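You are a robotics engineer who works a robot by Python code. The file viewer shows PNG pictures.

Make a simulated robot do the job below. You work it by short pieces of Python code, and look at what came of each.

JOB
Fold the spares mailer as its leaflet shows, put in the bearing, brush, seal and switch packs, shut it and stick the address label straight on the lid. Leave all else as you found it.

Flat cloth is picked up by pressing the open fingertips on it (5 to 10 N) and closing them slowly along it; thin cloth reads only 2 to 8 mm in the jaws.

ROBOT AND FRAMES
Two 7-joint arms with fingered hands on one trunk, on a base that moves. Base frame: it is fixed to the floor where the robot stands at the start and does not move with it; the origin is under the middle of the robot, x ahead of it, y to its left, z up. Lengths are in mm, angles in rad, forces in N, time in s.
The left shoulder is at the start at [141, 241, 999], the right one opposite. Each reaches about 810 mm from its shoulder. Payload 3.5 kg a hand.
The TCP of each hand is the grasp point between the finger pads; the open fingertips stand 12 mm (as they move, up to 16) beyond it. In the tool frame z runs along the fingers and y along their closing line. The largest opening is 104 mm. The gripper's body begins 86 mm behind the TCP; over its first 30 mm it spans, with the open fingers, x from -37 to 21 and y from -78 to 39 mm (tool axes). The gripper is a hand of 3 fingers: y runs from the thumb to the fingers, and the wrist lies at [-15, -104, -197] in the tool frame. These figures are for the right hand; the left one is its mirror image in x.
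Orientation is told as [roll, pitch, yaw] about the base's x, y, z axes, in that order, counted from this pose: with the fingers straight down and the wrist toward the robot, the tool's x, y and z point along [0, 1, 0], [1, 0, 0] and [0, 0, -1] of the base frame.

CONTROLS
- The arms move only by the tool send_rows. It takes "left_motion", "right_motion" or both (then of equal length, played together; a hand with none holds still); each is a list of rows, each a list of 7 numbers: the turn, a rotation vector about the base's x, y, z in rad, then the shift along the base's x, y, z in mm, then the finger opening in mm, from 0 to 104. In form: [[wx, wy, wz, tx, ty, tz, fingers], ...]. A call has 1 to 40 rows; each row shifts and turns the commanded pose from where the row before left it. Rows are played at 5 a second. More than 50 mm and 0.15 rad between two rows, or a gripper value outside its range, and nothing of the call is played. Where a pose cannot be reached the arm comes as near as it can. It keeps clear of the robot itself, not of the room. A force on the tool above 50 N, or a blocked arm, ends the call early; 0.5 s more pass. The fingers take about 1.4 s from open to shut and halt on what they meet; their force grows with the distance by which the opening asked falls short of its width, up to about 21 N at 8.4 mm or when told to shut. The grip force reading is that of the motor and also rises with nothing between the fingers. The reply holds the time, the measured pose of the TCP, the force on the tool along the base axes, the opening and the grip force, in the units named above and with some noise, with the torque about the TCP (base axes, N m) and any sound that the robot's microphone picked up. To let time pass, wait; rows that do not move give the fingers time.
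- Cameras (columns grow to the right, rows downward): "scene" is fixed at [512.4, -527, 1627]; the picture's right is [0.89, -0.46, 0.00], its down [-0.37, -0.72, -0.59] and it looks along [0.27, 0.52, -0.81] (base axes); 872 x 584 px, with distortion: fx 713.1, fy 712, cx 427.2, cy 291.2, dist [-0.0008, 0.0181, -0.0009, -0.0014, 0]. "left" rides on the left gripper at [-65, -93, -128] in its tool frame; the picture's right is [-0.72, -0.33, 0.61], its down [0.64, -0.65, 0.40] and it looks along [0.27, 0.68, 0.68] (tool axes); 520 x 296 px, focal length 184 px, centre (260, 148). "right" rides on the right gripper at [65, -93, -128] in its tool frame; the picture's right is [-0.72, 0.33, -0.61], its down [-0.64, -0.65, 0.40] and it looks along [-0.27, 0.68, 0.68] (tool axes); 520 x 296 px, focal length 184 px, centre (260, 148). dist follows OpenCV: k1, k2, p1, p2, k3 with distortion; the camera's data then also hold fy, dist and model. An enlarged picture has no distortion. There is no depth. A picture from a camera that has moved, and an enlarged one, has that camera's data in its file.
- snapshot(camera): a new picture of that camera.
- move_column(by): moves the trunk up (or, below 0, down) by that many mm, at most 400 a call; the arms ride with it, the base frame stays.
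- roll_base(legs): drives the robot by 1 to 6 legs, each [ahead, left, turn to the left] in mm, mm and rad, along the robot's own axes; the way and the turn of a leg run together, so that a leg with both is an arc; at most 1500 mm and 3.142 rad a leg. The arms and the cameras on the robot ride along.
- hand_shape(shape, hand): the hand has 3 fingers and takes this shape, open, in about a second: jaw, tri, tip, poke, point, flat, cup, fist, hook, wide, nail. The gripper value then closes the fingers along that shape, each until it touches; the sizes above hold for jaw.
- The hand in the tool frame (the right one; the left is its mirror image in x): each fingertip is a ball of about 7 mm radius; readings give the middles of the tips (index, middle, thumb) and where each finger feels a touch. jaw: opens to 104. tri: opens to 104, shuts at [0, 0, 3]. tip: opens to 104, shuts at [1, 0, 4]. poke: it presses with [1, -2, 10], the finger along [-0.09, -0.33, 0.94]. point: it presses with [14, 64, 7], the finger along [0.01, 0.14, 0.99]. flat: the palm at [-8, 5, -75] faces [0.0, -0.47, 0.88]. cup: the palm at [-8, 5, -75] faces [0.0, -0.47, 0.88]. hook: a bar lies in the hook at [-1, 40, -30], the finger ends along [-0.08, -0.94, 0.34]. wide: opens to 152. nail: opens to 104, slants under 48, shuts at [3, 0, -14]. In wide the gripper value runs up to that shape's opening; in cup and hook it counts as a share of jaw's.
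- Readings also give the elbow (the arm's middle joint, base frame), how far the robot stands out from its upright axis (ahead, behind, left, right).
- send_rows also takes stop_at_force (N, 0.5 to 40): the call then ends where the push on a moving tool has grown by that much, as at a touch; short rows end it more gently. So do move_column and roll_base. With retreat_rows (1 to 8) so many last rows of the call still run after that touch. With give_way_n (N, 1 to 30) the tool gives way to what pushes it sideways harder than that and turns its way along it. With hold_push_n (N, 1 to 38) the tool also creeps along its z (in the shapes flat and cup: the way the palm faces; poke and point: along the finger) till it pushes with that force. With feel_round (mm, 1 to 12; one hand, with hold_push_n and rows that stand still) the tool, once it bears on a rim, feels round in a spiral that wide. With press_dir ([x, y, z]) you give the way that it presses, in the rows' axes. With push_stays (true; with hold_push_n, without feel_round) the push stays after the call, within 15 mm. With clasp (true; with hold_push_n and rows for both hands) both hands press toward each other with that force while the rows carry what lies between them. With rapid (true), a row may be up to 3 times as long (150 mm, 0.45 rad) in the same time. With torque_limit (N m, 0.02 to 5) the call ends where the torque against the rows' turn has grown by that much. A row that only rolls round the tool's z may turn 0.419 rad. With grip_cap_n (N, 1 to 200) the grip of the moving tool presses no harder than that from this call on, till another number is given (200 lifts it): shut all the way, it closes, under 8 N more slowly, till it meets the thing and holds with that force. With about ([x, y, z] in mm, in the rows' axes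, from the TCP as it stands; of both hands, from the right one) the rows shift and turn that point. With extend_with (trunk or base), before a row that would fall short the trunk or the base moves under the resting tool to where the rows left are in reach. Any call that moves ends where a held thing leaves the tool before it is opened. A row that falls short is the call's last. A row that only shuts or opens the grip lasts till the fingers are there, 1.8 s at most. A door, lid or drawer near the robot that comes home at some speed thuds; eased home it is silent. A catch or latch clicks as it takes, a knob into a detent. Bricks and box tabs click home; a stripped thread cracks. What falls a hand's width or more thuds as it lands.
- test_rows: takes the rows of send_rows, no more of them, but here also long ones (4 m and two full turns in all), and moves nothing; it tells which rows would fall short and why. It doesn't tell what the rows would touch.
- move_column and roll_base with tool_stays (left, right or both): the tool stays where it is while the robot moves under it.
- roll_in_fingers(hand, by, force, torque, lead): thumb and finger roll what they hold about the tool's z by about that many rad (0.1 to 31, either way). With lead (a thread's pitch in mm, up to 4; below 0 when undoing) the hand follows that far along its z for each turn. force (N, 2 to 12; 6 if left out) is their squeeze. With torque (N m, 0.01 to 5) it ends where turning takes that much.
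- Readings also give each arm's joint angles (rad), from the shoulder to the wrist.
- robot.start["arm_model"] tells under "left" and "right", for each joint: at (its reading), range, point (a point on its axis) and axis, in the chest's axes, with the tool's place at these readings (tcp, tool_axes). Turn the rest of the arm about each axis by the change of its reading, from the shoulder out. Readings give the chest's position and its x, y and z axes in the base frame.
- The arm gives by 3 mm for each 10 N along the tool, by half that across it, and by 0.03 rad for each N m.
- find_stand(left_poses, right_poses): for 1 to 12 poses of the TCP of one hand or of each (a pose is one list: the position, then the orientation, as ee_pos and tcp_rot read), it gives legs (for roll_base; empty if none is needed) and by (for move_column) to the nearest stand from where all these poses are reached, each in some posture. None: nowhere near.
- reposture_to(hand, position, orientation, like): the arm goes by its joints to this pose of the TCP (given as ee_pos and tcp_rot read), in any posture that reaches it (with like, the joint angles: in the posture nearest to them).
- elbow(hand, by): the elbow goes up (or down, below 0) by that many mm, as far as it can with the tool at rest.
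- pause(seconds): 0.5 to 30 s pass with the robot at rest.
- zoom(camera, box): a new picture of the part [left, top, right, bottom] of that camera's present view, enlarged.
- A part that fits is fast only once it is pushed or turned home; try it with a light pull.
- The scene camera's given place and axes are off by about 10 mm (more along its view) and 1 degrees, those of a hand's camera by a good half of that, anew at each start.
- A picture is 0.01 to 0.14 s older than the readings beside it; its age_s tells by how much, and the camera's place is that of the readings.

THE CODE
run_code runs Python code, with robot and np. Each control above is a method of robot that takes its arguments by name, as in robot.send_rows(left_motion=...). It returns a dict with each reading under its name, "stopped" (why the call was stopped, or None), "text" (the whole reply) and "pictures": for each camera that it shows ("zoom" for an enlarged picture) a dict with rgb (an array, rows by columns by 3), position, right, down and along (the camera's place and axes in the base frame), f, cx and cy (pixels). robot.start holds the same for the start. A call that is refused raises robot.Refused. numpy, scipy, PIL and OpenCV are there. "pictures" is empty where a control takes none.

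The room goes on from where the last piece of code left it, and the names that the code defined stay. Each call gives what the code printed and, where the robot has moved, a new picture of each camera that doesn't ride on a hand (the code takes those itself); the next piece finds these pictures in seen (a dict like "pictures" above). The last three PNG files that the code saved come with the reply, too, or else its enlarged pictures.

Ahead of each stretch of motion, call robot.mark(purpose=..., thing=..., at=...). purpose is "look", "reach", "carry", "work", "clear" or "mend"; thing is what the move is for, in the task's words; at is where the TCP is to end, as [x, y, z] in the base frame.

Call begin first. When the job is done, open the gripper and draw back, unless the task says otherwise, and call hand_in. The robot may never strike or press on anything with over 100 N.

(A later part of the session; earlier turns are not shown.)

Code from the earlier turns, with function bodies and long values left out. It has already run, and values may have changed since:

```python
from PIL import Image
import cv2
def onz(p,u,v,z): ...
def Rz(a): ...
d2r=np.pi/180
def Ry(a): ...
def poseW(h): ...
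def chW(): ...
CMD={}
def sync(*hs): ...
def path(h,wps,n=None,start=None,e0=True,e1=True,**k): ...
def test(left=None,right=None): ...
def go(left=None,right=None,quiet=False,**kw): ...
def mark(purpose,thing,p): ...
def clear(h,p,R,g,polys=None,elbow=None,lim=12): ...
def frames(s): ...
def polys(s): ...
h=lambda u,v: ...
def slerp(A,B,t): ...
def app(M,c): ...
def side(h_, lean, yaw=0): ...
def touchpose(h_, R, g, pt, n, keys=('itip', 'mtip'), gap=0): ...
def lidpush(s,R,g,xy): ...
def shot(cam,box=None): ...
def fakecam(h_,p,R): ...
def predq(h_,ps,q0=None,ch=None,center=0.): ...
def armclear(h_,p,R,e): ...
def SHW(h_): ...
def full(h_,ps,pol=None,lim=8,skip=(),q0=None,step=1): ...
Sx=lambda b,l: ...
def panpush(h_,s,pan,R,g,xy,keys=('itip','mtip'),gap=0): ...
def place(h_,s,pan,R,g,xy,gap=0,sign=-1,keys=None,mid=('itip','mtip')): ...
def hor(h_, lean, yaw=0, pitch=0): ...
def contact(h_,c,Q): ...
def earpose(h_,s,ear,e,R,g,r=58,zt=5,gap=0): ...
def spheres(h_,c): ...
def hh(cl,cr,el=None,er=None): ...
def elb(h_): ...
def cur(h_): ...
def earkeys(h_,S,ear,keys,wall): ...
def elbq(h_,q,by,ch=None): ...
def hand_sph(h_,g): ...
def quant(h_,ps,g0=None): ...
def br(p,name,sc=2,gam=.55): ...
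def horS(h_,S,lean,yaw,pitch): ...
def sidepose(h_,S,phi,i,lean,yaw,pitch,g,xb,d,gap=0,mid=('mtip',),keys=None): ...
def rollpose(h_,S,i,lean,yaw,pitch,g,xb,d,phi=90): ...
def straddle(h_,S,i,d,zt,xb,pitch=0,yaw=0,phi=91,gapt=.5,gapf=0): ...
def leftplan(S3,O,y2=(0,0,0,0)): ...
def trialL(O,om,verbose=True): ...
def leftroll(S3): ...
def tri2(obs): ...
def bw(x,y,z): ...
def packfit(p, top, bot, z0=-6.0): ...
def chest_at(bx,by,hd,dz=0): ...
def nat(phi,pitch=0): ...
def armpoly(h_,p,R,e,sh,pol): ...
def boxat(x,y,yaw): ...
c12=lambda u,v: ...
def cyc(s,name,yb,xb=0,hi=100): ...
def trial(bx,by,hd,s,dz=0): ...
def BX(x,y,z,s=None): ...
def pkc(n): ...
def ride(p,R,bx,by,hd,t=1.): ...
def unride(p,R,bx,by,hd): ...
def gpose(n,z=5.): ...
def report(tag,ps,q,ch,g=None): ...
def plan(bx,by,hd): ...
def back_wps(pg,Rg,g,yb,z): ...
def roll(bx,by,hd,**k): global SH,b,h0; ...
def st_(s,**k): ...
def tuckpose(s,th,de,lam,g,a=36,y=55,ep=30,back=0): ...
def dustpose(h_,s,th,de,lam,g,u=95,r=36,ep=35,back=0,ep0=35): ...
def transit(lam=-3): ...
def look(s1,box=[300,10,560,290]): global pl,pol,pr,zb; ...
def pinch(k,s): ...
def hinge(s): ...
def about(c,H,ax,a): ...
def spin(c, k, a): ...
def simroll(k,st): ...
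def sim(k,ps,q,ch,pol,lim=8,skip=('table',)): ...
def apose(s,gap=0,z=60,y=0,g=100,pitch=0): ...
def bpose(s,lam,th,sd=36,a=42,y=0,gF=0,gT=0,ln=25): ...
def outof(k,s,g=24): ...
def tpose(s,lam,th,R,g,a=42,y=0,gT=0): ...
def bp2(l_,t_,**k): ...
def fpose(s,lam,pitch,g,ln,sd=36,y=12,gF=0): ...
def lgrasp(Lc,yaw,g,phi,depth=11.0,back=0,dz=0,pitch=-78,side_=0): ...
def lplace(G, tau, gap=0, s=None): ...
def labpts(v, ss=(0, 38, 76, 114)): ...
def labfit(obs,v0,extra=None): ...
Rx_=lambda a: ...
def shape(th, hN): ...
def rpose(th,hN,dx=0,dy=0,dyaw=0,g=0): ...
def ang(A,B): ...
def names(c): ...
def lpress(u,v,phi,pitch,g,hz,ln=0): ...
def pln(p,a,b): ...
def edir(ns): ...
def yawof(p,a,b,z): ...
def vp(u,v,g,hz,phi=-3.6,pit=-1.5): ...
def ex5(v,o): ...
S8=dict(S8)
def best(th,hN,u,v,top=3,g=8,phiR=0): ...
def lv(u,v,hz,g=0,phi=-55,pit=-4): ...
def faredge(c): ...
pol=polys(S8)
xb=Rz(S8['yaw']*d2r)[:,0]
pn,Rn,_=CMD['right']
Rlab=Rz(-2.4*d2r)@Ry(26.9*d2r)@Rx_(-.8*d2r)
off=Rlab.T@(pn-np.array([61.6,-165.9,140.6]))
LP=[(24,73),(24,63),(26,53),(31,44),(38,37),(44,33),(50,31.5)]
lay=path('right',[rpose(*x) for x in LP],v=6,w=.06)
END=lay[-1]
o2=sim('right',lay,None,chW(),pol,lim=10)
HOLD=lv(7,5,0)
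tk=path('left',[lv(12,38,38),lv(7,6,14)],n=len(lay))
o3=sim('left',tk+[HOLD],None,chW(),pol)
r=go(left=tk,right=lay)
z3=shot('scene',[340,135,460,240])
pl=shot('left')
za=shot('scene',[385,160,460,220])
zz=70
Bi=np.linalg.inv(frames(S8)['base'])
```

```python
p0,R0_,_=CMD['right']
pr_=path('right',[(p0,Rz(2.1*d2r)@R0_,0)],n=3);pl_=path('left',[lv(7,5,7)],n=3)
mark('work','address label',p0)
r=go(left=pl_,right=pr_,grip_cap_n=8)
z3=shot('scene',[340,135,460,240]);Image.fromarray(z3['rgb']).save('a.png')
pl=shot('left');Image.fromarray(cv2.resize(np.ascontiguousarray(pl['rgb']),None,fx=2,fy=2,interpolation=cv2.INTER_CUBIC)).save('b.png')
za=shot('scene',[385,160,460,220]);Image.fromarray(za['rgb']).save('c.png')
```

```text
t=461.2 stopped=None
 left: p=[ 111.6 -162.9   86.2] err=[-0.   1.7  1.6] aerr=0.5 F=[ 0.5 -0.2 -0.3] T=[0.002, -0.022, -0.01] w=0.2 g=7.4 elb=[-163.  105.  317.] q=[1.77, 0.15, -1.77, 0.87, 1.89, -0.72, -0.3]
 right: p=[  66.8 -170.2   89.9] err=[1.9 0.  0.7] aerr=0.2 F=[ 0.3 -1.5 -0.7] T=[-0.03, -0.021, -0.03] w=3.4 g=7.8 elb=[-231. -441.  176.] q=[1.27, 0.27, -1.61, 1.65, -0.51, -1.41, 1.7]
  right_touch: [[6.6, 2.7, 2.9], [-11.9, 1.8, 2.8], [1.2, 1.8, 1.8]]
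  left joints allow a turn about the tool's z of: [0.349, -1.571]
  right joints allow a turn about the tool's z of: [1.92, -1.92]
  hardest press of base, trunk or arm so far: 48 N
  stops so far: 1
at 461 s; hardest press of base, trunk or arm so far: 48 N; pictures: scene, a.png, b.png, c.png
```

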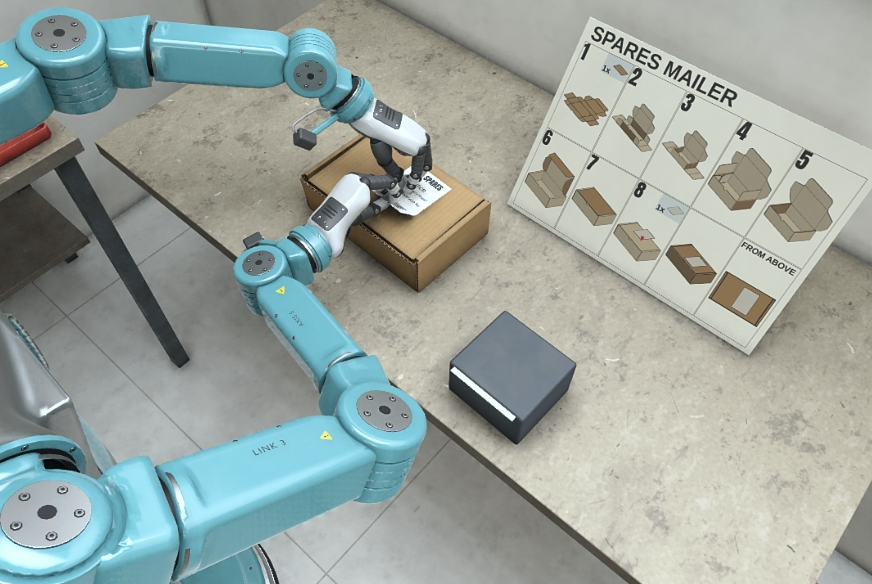

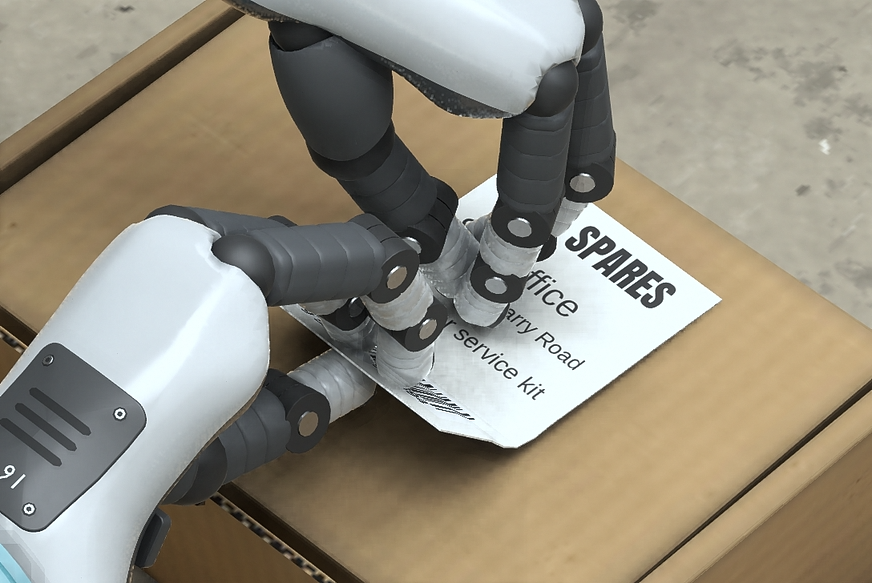

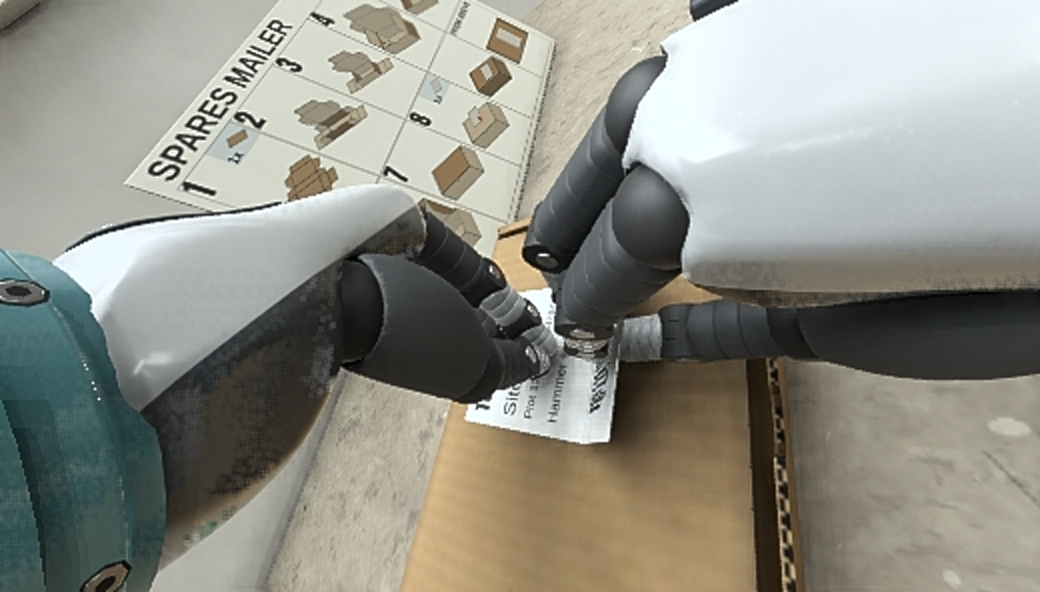

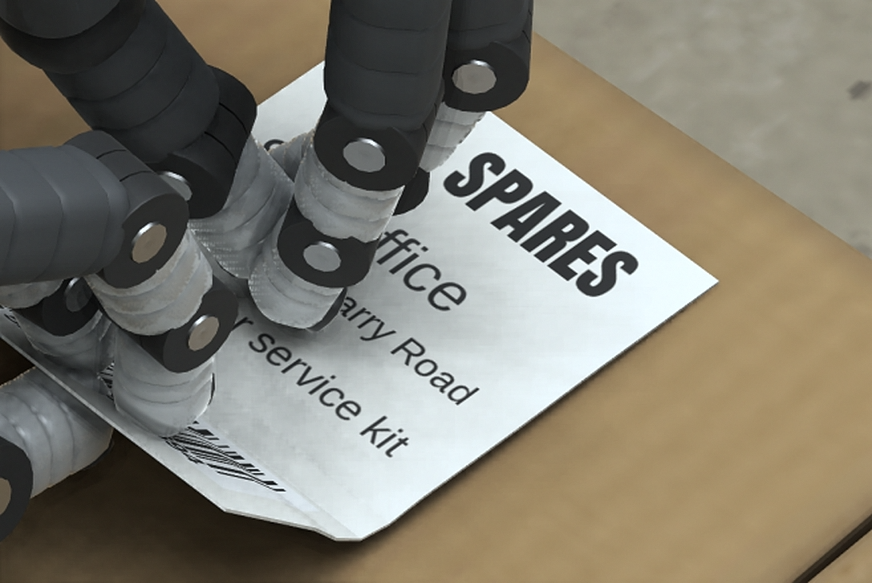

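```python
mark('work','address label',HOLD[0])
r=go(left=[CMD['left']]*10,hold_push_n=16,press_dir=[0,0,-1],push_stays=True,grip_cap_n=200)
print(r['left_fingertips'])
z3=shot('scene',[340,135,460,240]);Image.fromarray(z3['rgb']).save('a.png')
zl=shot('left',[220,130,340,240]);Image.fromarray(cv2.resize(np.ascontiguousarray(zl['rgb']),None,fx=2,fy=2,interpolation=cv2.INTER_CUBIC)).save('b.png')
```

```text
t=463.4 stopped=None
 left: p=[ 113.2 -166.6   77.6] err=[ 1.6 -1.9 -7. ] aerr=0.6 F=[-0.1 -0.5 15.8] T=[-0.11, 0.022, 0.04] w=0.2 g=21.4 elb=[-163.  109.  310.] q=[1.75, 0.15, -1.76, 0.86, 1.88, -0.7, -0.32]
 right: p=[  64.5 -170.6   89.7] err=[-0.4 -0.4  0.5] aerr=0.2 F=[ 2.6 -0.5  0.7] T=[-0.026, 0.043, 0.0] w=3.4 g=7.8 elb=[-232. -444.  179.] q=[1.27, 0.27, -1.61, 1.64, -0.51, -1.41, 1.7]
  left_mean force: [0.7, -0.22, 12.02]
  left_still pressing with: 16
  right_mean force: [1.88, 0.98, 0.07]
  right_touch: [[5.9, 2.7, 2.2], [-11.6, 2.1, 1.5], [0.5, 0.3, 2.4]]
  left joints allow a turn about the tool's z of: [0.175, -0.175]
  hardest press of base, trunk or arm so far: 48 N
  stops so far: 1
[[-5.9, 2.7, 3.5], [12.1, 0.7, 2.7], [2.1, 1.1, 0.2]]
at 463 s; hardest press of base, trunk or arm so far: 48 N; pictures: scene, a.png, b.png
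```

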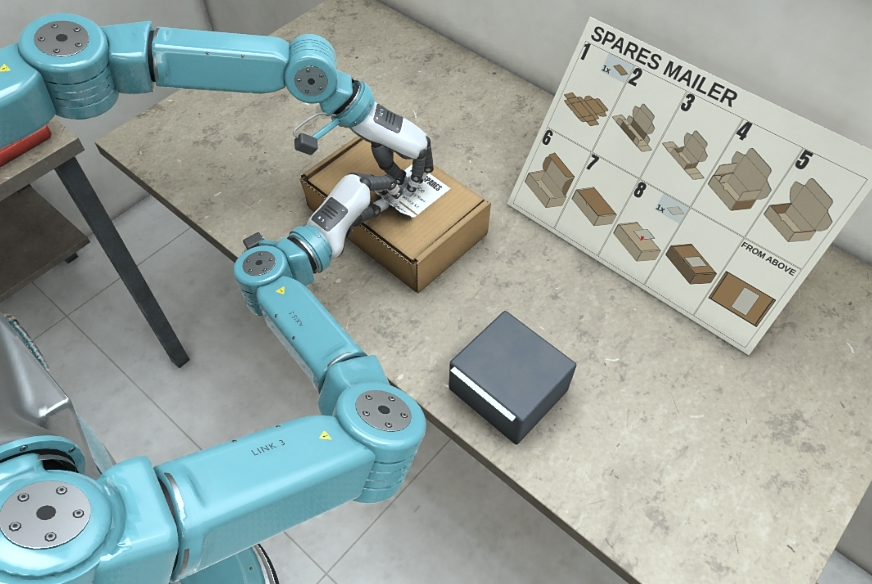

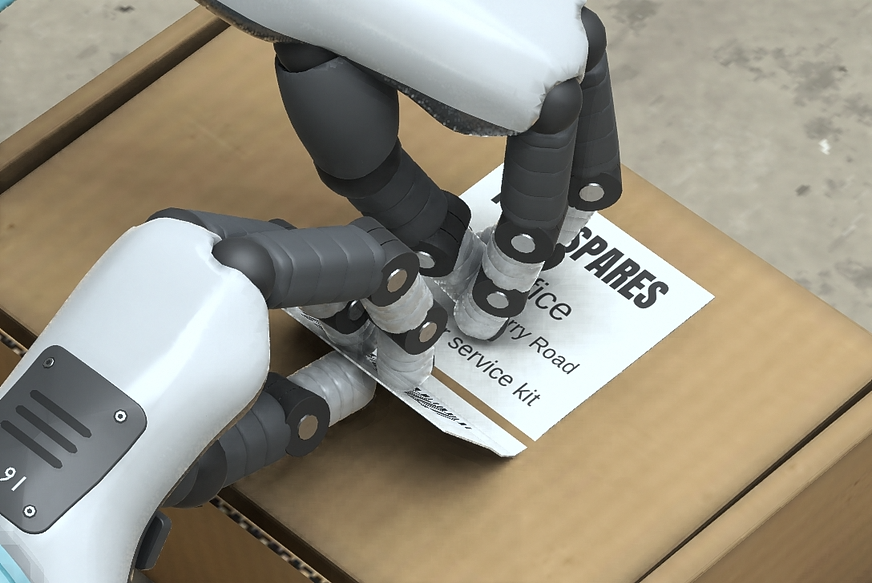

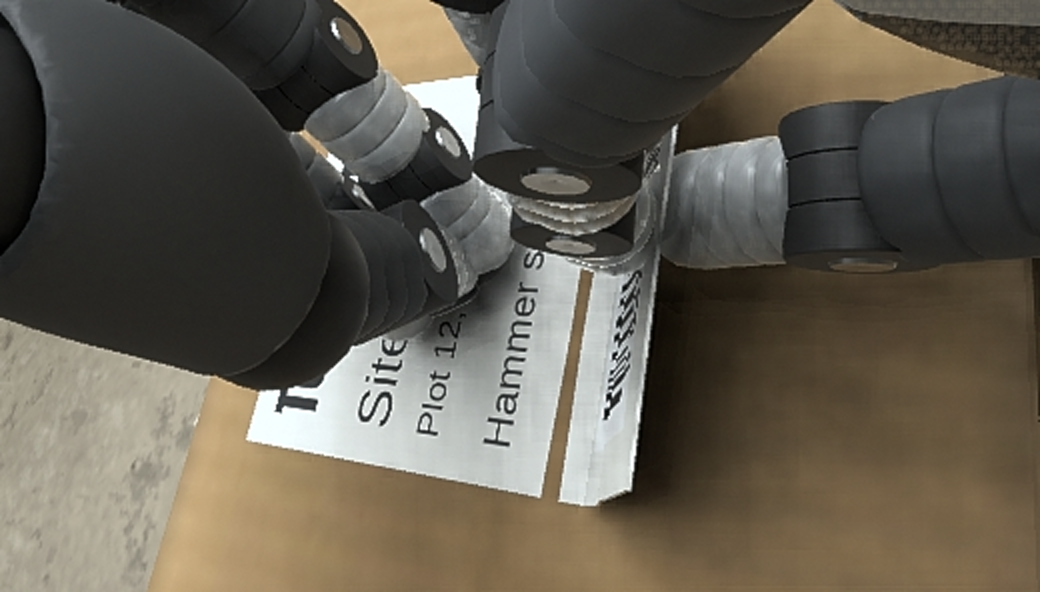

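```python
p0,R0_,_=CMD['right']
peel=[(p0,R0_,7),(p0-xb*2+[0,0,.5],R0_,10)]+[(p0-xb*d+[0,0,1.5],R0_,10) for d in(6,10,14,18,22)]
mark('clear','address label',peel[-1][0])
r=go(right=peel,stop_at_force=12)
print(r['left_fingertips'],r['right_fingertips'])
z3=shot('scene',[340,135,460,240]);Image.fromarray(z3['rgb']).save('a.png')
zl=shot('left',[220,130,360,250]);Image.fromarray(cv2.resize(np.ascontiguousarray(zl['rgb']),None,fx=2,fy=2,interpolation=cv2.INTER_CUBIC)).save('b.png')
```

```text
t=466.0 stopped=None
 left: p=[ 112.7 -166.3   78.5] err=[ 1.  -1.7 -6.1] aerr=0.6 F=[-2.8 -0.3 15.5] T=[-0.019, 0.007, -0.03] w=0.2 g=21.3 elb=[-163.  109.  310.] q=[1.75, 0.15, -1.76, 0.86, 1.88, -0.7, -0.31]
 right: p=[  43.5 -169.2   90.5] err=[ 0.6  0.1 -0.2] aerr=0.3 F=[-0.6 -0.9  0.6] T=[-0.009, 0.004, 0.02] w=9.1 g=0.1 elb=[-238. -446.  170.] q=[1.24, 0.28, -1.61, 1.72, -0.54, -1.47, 1.67]
  left_still pressing with: 16
  right joints allow a turn about the tool's z of: [2.269, -2.094]
  hardest press of base, trunk or arm so far: 48 N
  stops so far: 1
[[-6.3, 1.9, 3.0], [10.2, 0.8, 2.5], [2.4, 1.0, 1.1]] [[6.4, 11.8, 4.6], [-11.3, 10.8, 3.7], [0.6, -11.6, 3.3]]
at 466 s; hardest press of base, trunk or arm so far: 48 N; pictures: scene, a.png, b.png
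```

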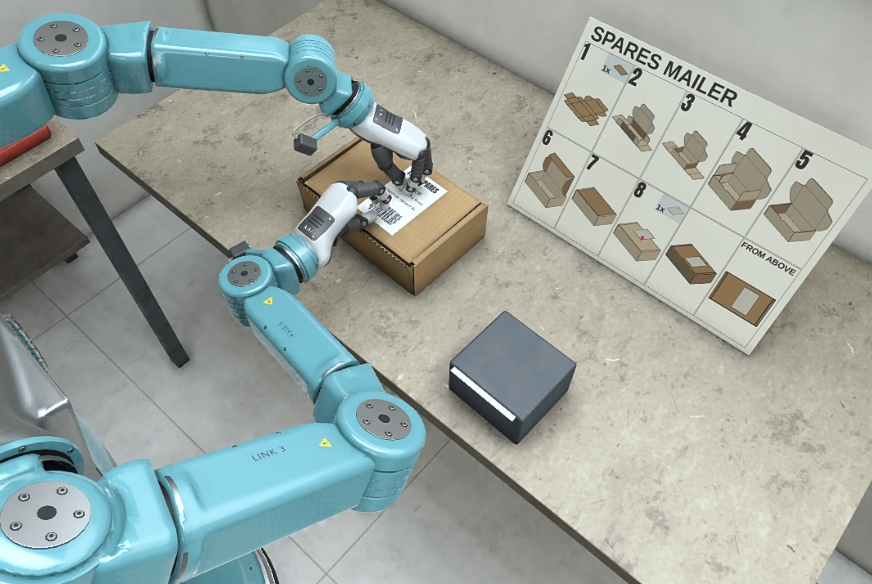

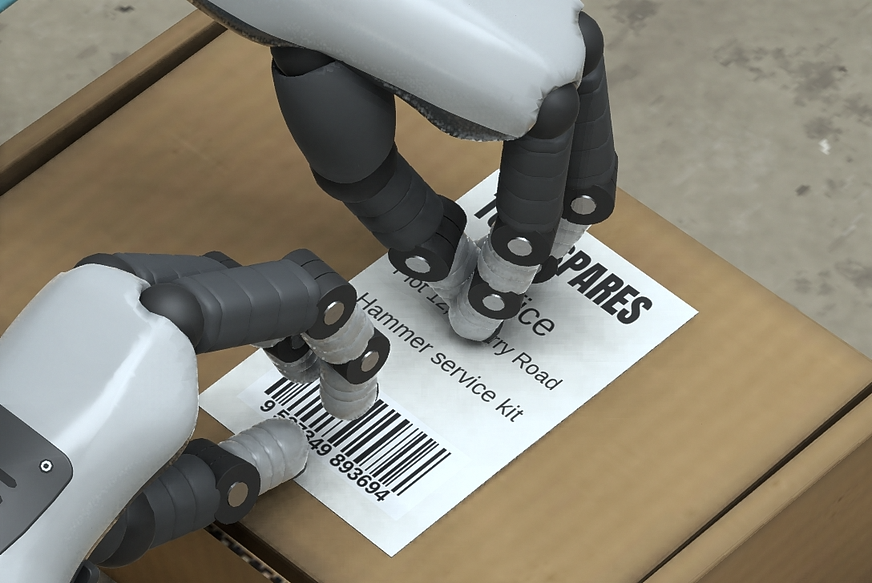

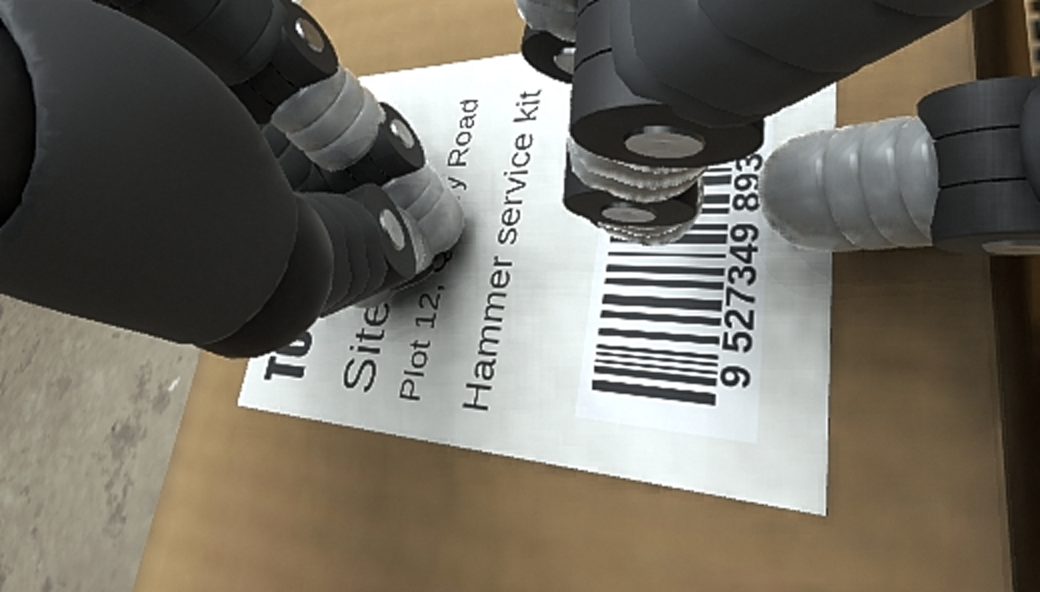

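```python
cFR,cNR,cNL=onz(z3,699,312,68.8),onz(z3,391,557,65.8),onz(z3,199,402,65.8)
print(cFR,cNR,cNL,np.linalg.norm(cFR-cNR),np.linalg.norm(cNL-cNR),yawof(z3,(391,557),(199,402),66))
LC=(cFR+cNL)/2;LYAW=np.degrees(np.arctan2(*(cFR-cNR)[[1,0]]));print('centre',LC,LYAW)
zb=shot('scene',[280,112,500,300]);Image.fromarray(zb['rgb']).save('a.png')
S8['x']=LC[0]-.5;pol=polys(S8)
def lq(u,v,g,hz,pit=-2.4,phi=None):
    p=LC+Rz(-4*d2r)@np.array([u,v,0]);p[2]=66.6+11+hz;return (p,nat(-4 if phi is None else phi,pit),g)
p0,R0_,_=CMD['right'];zt=R0_[:,2]
out=path('right',[(p0+[-8,-3,18],R0_,12,12),(np.array([10,-250,150.]),slerp(R0_,nat(12,-62),.5),25,30),(np.array([-15,-350,158.]),nat(12,-62),40,32)])
sync('left');c0=cur('left');st=(c0[0]-[0,0,4],CMD['left'][1],0)
a1=path('left',[(st[0]+[0,1,16],st[1],0,7),lq(3,10,20,22,-3,-40),lq(0,22,70,16),lq(0,22,70,5)+(8,)],start=st,v=12,w=.11)
n=max(len(out),len(a1));out+=out[-1:]*(n-len(out))
o2=sim('right',out,None,chW(),pol);o3=sim('left',a1,None,chW(),pol)
print([hh(a,b,x[1],y[1])[0] for a,b,x,y in zip(a1,out,o3,o2)],n)
for v in(0,-22): sim('left',path('left',[lq(0,v,70,0)],start=a1[-1]),o3[-1][0],chW(),pol,lim=-3);print(hh(lq(0,v,70,0),out[-1]))
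print(test(left=a1,right=out)[:60])
```

```text
[ 152.6 -211.    68.8] [  39.  -205.3   65.8] [  44.1 -131.6   65.8] 113.84716762541927 73.86652478814614 -4.0
centre [  98.4 -171.3   67.3] -2.9149287841948657
right 14 dsh 310 417 margin 0.29 q6max -1.02 end [1.3, 1.1, -1.7, 2.2, -0.9, -1.0, 2.0] [-362.0, -641.0, 247.0]
left 14 dsh 511 552 margin 0.36 q6max -0.62 end [2.0, 0.0, -2.2, 1.2, 1.3, -0.8, 1.4] [-172.0, 76.0, 383.0]
     0 [ 113. -166.   78.] 0 [(0, 'mtip', 'lid'), (0, 'ttip', 'lid'), (1, 'itip', 'lid')]
     1 [ 113. -166.   85.] 0 [(7, 'mtip', 'lid'), (7, 'ttip', 'lid'), (8, 'itip', 'lid')]
     13 [ 100. -149.   83.] 70 [(5, 'mtip', 'lid'), (5, 'ttip', 'lid'), (6, 'itip', 'lid')]
[22, 22, 25, 37, 52, 69, 83, 98, 115, 119, 112, 110, 108, 107] 14
left 2 dsh 518 523 margin 0.36 q6max -0.83 end [2.0, -0.0, -2.2, 1.1, 1.3, -0.8, 1.4] [-173.0, 56.0, 375.0]
(85, 'cam', 'index')
left 3 dsh 518 532 margin 0.31 q6max -0.83 end [2.0, -0.1, -2.2, 1.0, 1.4, -0.9, 1.3] [-176.0, 37.0, 368.0]
(63, 'cam', 'index')
every row is in reach
left fingertips at the last pose, as n
at 466 s; hardest press of base, trunk or arm so far: 48 N; pictures: scene, a.png
```

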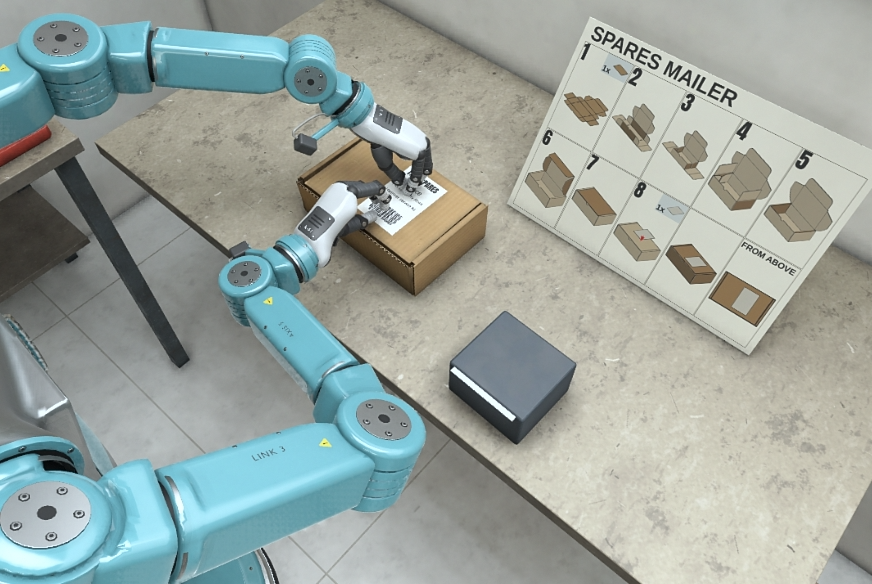

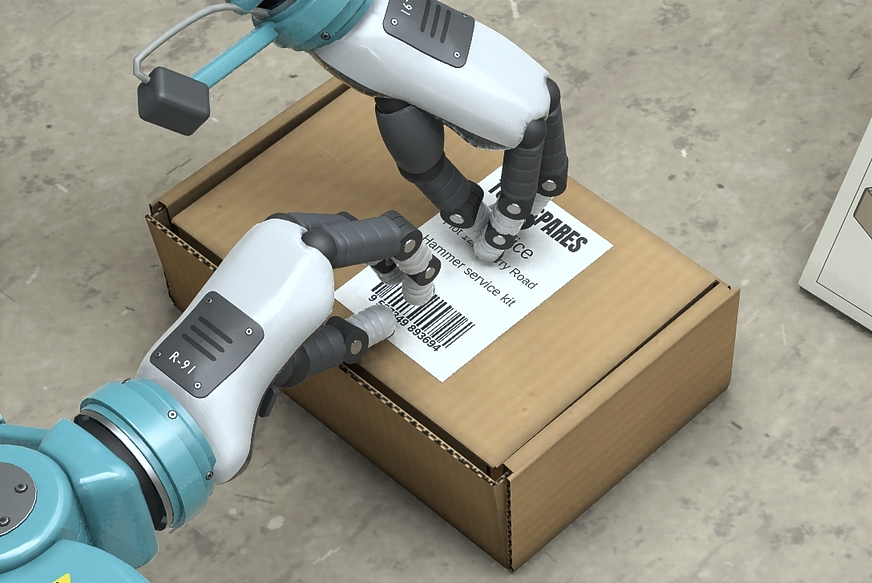

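```python
CMD['left']=st
mark('clear','address label',out[-1][0])
r=go(left=a1[:5],right=out[:5],quiet=True,grip_cap_n=200)
if not r['stopped']:
    mark('reach','address label',a1[-1][0])
    r=go(left=a1[5:],right=out[5:])
if not r['stopped']:
    mark('work','address label',lq(0,22,70,0)[0])
    r=go(left=[CMD['left']]*8,hold_push_n=22,press_dir=[0,0,-1])
print(r['left_fingertips'])
z3=shot('scene',[340,135,460,240]);Image.fromarray(z3['rgb']).save('a.png')
pl=shot('left');Image.fromarray(cv2.resize(np.ascontiguousarray(pl['rgb']),None,fx=2,fy=2,interpolation=cv2.INTER_CUBIC)).save('b.png')
```

```text
t=470.2 stopped=None
 left: p=[  98.7 -148.5   80.3] err=[-1.2  0.9 -2.3] aerr=0.3 F=[-0.8  0.5  2.9] T=[0.015, -0.07, -0.01] w=67.8 g=0.2 elb=[-167.   92.  357.] q=[1.92, 0.09, -2.02, 1.19, 1.18, -0.93, 1.33]
 right: p=[ -14.5 -349.6  158.3] err=[0.5 0.4 0.3] aerr=0.3 F=[-0.2  0.2  0. ] T=[0.015, -0.017, -0.01] w=38.8 g=0.1 elb=[-361. -642.  250.] q=[1.3, 1.1, -1.67, 2.21, -0.89, -1.03, 2.01]
  left_touch: [-, [8.9, 42.4, 12.5], [-3.5, -46.7, 11.3]]
  left joints allow a turn about the tool's z of: [1.222, -0.873]
  right joints allow a turn about the tool's z of: [2.443, -1.571]
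  hardest press of base, trunk or arm so far: 48 N
  stops so far: 1
t=472.2 stopped=None
 left: p=[  98.6 -147.7   78.1] err=[-1.3  1.6 -4.5] aerr=0.3 F=[-3.3  3.3 22.5] T=[0.163, 0.14, 0.1] w=68.8 g=0.0 elb=[-164.   89.  356.] q=[1.92, 0.09, -2.02, 1.17, 1.17, -0.94, 1.32]
 right: p=[ -15.6 -348.4  158.8] err=[-0.6  1.6  0.8] aerr=0.4 F=[-0.4  0.8  0.6] T=[0.015, 0.037, -0.01] w=38.8 g=0.1 elb=[-361. -642.  250.] q=[1.3, 1.1, -1.67, 2.21, -0.89, -1.03, 2.02]
  left_mean force: [-1.21, 1.68, 19.49]
  left_touch: [-, [10.2, 41.3, 12.1], [-3.6, -48.5, 11.2]]
  right_mean force: [0.18, -0.03, 0.17]
  left joints allow a turn about the tool's z of: [1.222, -0.873]
  hardest press of base, trunk or arm so far: 48 N
  stops so far: 1
[[-6.4, 41.6, 4.3], [10.7, 40.3, 4.4], [-0.8, -43.1, 3.1]]
at 472 s; hardest press of base, trunk or arm so far: 48 N; pictures: scene, a.png, b.png
```

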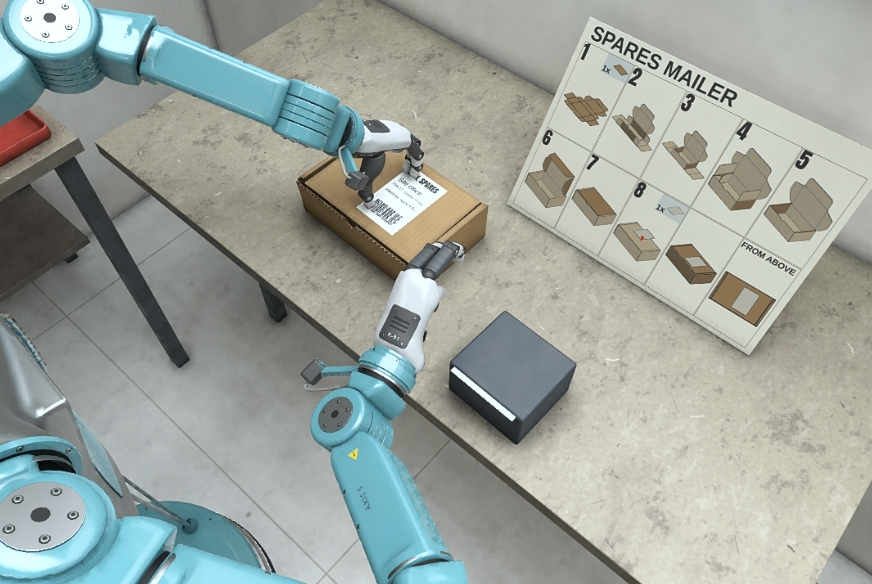

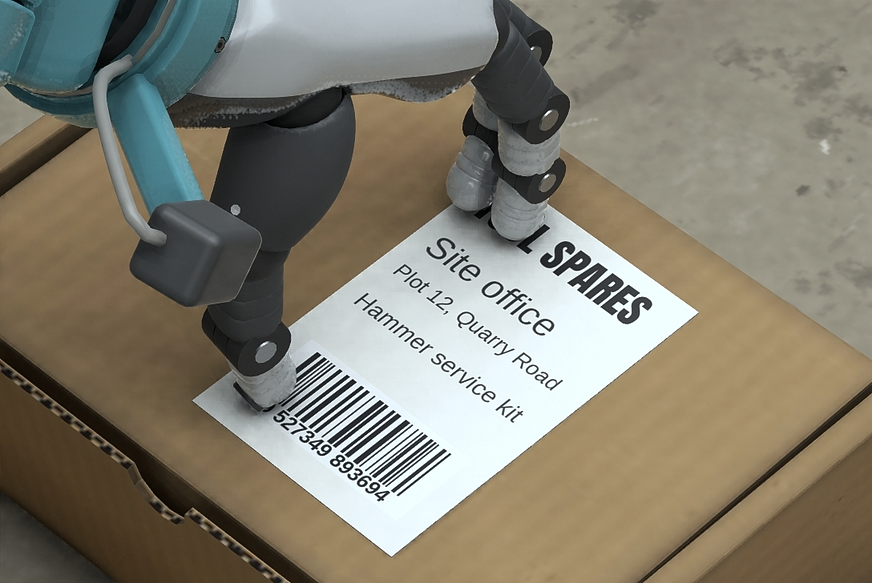

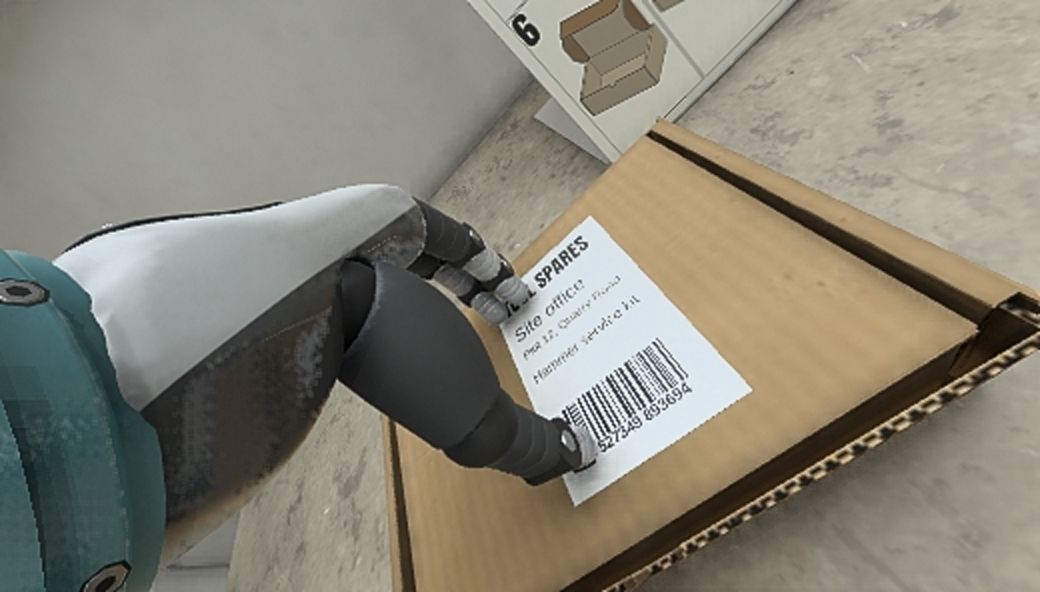

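```python
def dab(v_from,v_to):
    zc=cur('left')[0][2]-6.7
    c=CMD['left'];CMD['left']=(np.array([c[0][0],c[0][1],zc]),c[1],c[2])
    ps_=path('left',[lq(0,v_from,70,9),lq(0,(v_from+v_to)/2,70,13),lq(0,v_to,70,10),lq(0,v_to,70,5)],v=11)
    mark('work','address label',lq(0,v_to,70,0)[0])
    r=go(left=ps_)
    if r['stopped']: return r
    return go(left=[CMD['left']]*7,hold_push_n=22,press_dir=[0,0,-1])
r=dab(22,-2)
if not r['stopped'] and abs(poseW(r,'left')[0][2]-78)<3 if False else not r['stopped']:
    r=dab(-2,-25)
z3=shot('scene',[340,135,460,240]);Image.fromarray(z3['rgb']).save('a.png')
pl=shot('left');Image.fromarray(cv2.resize(np.ascontiguousarray(pl['rgb']),None,fx=2,fy=2,interpolation=cv2.INTER_CUBIC)).save('b.png')
```

```text
t=473.8 stopped=None
 left: p=[  98.8 -172.    78.1] err=[ 0.6  1.3 -4.5] aerr=0.3 F=[-0.6 -0.5  2.6] T=[0.008, -0.089, 0.02] w=69.3 g=0.1 elb=[-170.   69.  354.] q=[1.9, 0.02, -1.99, 1.11, 1.18, -0.96, 1.31]
 right: p=[ -14.4 -348.6  158.8] err=[0.6 1.4 0.8] aerr=0.2 F=[-0.3  0.2  0.5] T=[0.03, 0.021, 0.0] w=38.8 g=0.1 elb=[-361. -642.  250.] q=[1.3, 1.1, -1.67, 2.21, -0.89, -1.03, 2.01]
  left_touch: [-, [10.4, 41.8, 11.7], -]
  left joints allow a turn about the tool's z of: [1.222, -0.698]
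  hardest press of base, trunk or arm so far: 48 N
  stops so far: 1
t=475.4 stopped=None
 left: p=[  98.7 -173.1   79.4] err=[ 0.5  0.2 -3.2] aerr=0.5 F=[-0.5  0.7 22. ] T=[0.044, 0.166, 0.04] w=70.4 g=0.0 elb=[-163.   68.  349.] q=[1.89, 0.02, -1.98, 1.1, 1.17, -0.96, 1.3]
 right: p=[ -16.  -348.8  158.3] err=[-1.   1.2  0.3] aerr=0.4 F=[ 0.3  0.7 -0.5] T=[0.007, 0.019, -0.01] w=38.8 g=0.0 elb=[-361. -642.  250.] q=[1.29, 1.1, -1.67, 2.21, -0.89, -1.03, 2.02]
  left_mean force: [-0.25, 0.21, 17.77]
  left_touch: [-, [9.0, 40.2, 12.1], [-4.2, -49.2, 10.6]]
  right_mean force: [0.09, -0.06, -0.2]
  left joints allow a turn about the tool's z of: [1.222, -0.698]
  hardest press of base, trunk or arm so far: 48 N
  stops so far: 1
t=477.0 stopped=None
 left: p=[  96.5 -195.4   78.8] err=[-0.1  0.9 -3.8] aerr=0.3 F=[-0.1  1.2  7.6] T=[0.041, 0.049, 0.03] w=70.1 g=0.2 elb=[-170.   51.  337.] q=[1.85, -0.04, -1.92, 1.02, 1.15, -1.0, 1.27]
 right: p=[ -14.4 -349.2  159.3] err=[0.6 0.8 1.3] aerr=0.4 F=[-0.1  0.3 -0.3] T=[0.006, -0.013, 0.0] w=38.5 g=0.0 elb=[-361. -642.  250.] q=[1.3, 1.1, -1.67, 2.21, -0.89, -1.03, 2.02]
  left_touch: [-, [9.7, 42.4, 11.8], [-3.4, -48.8, 11.9]]
  left joints allow a turn about the tool's z of: [1.222, -0.698]
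  hardest press of base, trunk or arm so far: 48 N
  stops so far: 1
t=479.0 stopped=None
 left: p=[  97.9 -195.6   78.8] err=[ 1.3  0.7 -3.8] aerr=0.2 F=[-0.1  0.6 23.9] T=[0.068, 0.091, 0.09] w=72.4 g=0.8 elb=[-170.   49.  337.] q=[1.84, -0.04, -1.92, 1.02, 1.14, -1.0, 1.27]
 right: p=[ -14.9 -348.5  158.1] err=[0.1 1.5 0.1] aerr=0.4 F=[-0.3 -0.3 -0.3] T=[0.0, 0.0, -0.02] w=38.5 g=0.1 elb=[-361. -642.  250.] q=[1.29, 1.1, -1.67, 2.21, -0.89, -1.03, 2.02]
  left_mean force: [-0.64, 1.37, 19.98]
  left_touch: [-, [10.1, 40.5, 12.2], [-3.7, -48.6, 10.6]]
  right_mean force: [-0.12, 0.01, 0.12]
  left joints allow a turn about the tool's z of: [1.222, -0.698]
  hardest press of base, trunk or arm so far: 48 N
  stops so far: 1
at 479 s; hardest press of base, trunk or arm so far: 48 N; pictures: scene, a.png, b.png
```

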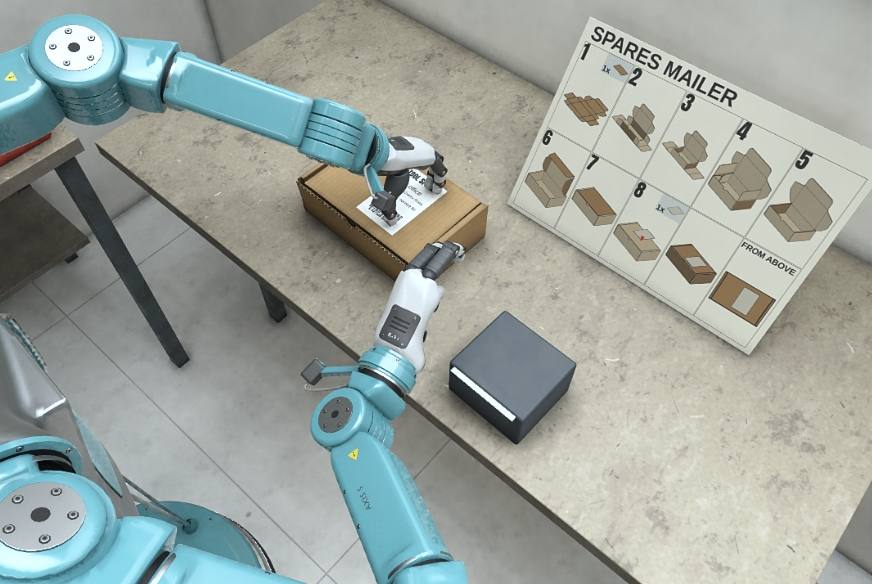

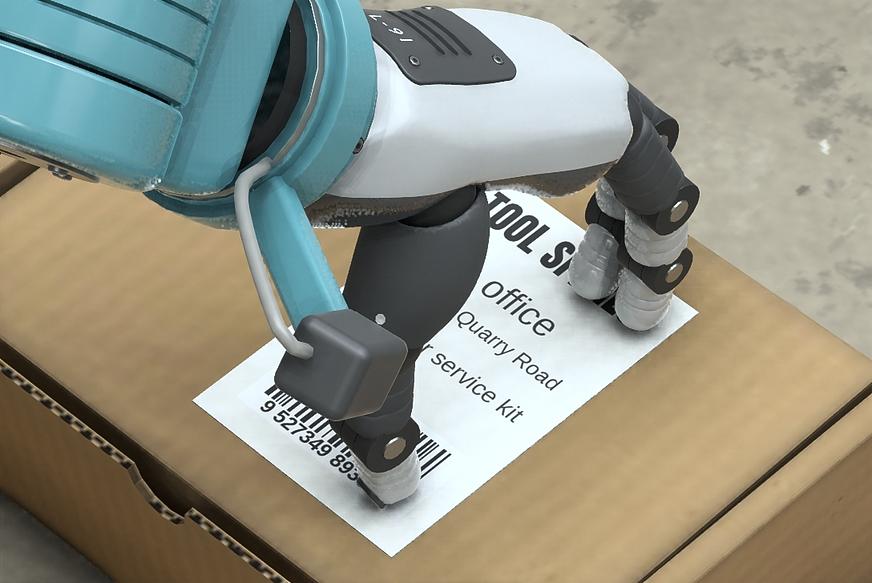

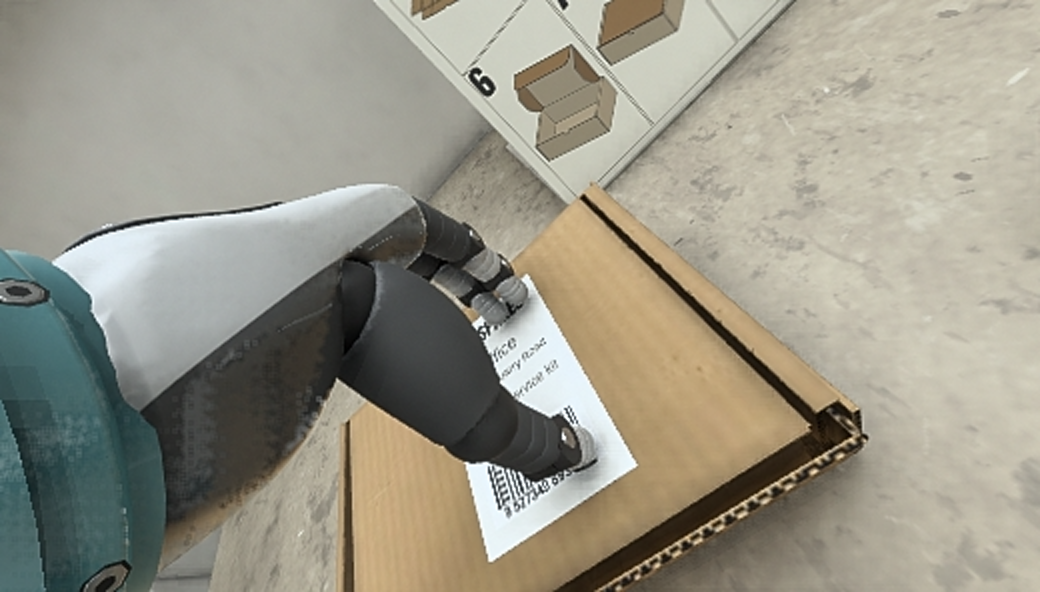

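```python
c=CMD['left'];CMD['left']=(np.array([c[0][0],c[0][1],cur('left')[0][2]-9]),c[1],c[2])
p0,R0_,_=CMD['left']
aw=path('left',[(p0+[0,2,30],R0_,72,14),(np.array([50,-110,165.]),nat(-10,-5),76,30),(np.array([-5,-10,195.]),nat(-16,-8),80,32)])
o3=sim('left',aw,None,chW(),pol)
print(min(armclear('left',c[0],c[1],y[1]) for c,y in zip(aw,o3)),min(hh(c,CMD['right']) for c in aw))
t_=test(left=aw);print(t_[:40])
if t_.startswith('every'):
    mark('clear','address label',aw[-1][0])
    r=go(left=aw)
    zb=shot('scene',[280,112,500,300]);Image.fromarray(zb['rgb']).save('a.png')
    z3=shot('scene',[345,145,460,240]);Image.fromarray(z3['rgb']).save('b.png')
    pr=shot('right');pl=shot('left')
    Image.fromarray(np.vstack([cv2.resize(np.ascontiguousarray(p['rgb']),None,fx=2,fy=2,interpolation=cv2.INTER_CUBIC) for p in (pl,pr)])).save('c.png')
```

```text
left 12 dsh 352 536 margin 0.35 q6max -1.0 end [2.2, 0.8, -1.9, 2.0, 1.1, -1.0, 1.2] [-248.0, 290.0, 413.0]
     0 [  97. -196.   76.] 70 [(-2, 'ttip', 'lid'), (-1, 'itip', 'lid'), (-1, 'mtip', 'lid')]
(224, 'table') (60, 'cam', 'index')
every row is in reach
left fingertips at
t=482.6 stopped=None
 left: p=[ -5.7  -9.3 189.7] err=[-0.7  0.7 -5.3] aerr=0.7 F=[-1.  -0.4  0. ] T=[-0.02, -0.024, 0.02] w=83.0 g=0.1 elb=[-246.  295.  401.] q=[2.13, 0.82, -1.84, 2.04, 1.07, -1.06, 1.18]
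 right: p=[ -13.7 -348.4  158. ] err=[1.3 1.6 0. ] aerr=0.3 F=[ 0.7 -0.5 -0.4] T=[0.017, 0.015, 0.01] w=38.5 g=0.0 elb=[-359. -641.  254.] q=[1.29, 1.1, -1.68, 2.2, -0.9, -1.03, 2.02]
  left joints allow a turn about the tool's z of: [3.491, -2.618]
  hardest press of base, trunk or arm so far: 48 N
  stops so far: 1
at 483 s; hardest press of base, trunk or arm so far: 48 N; pictures: scene, a.png, b.png, c.png
```

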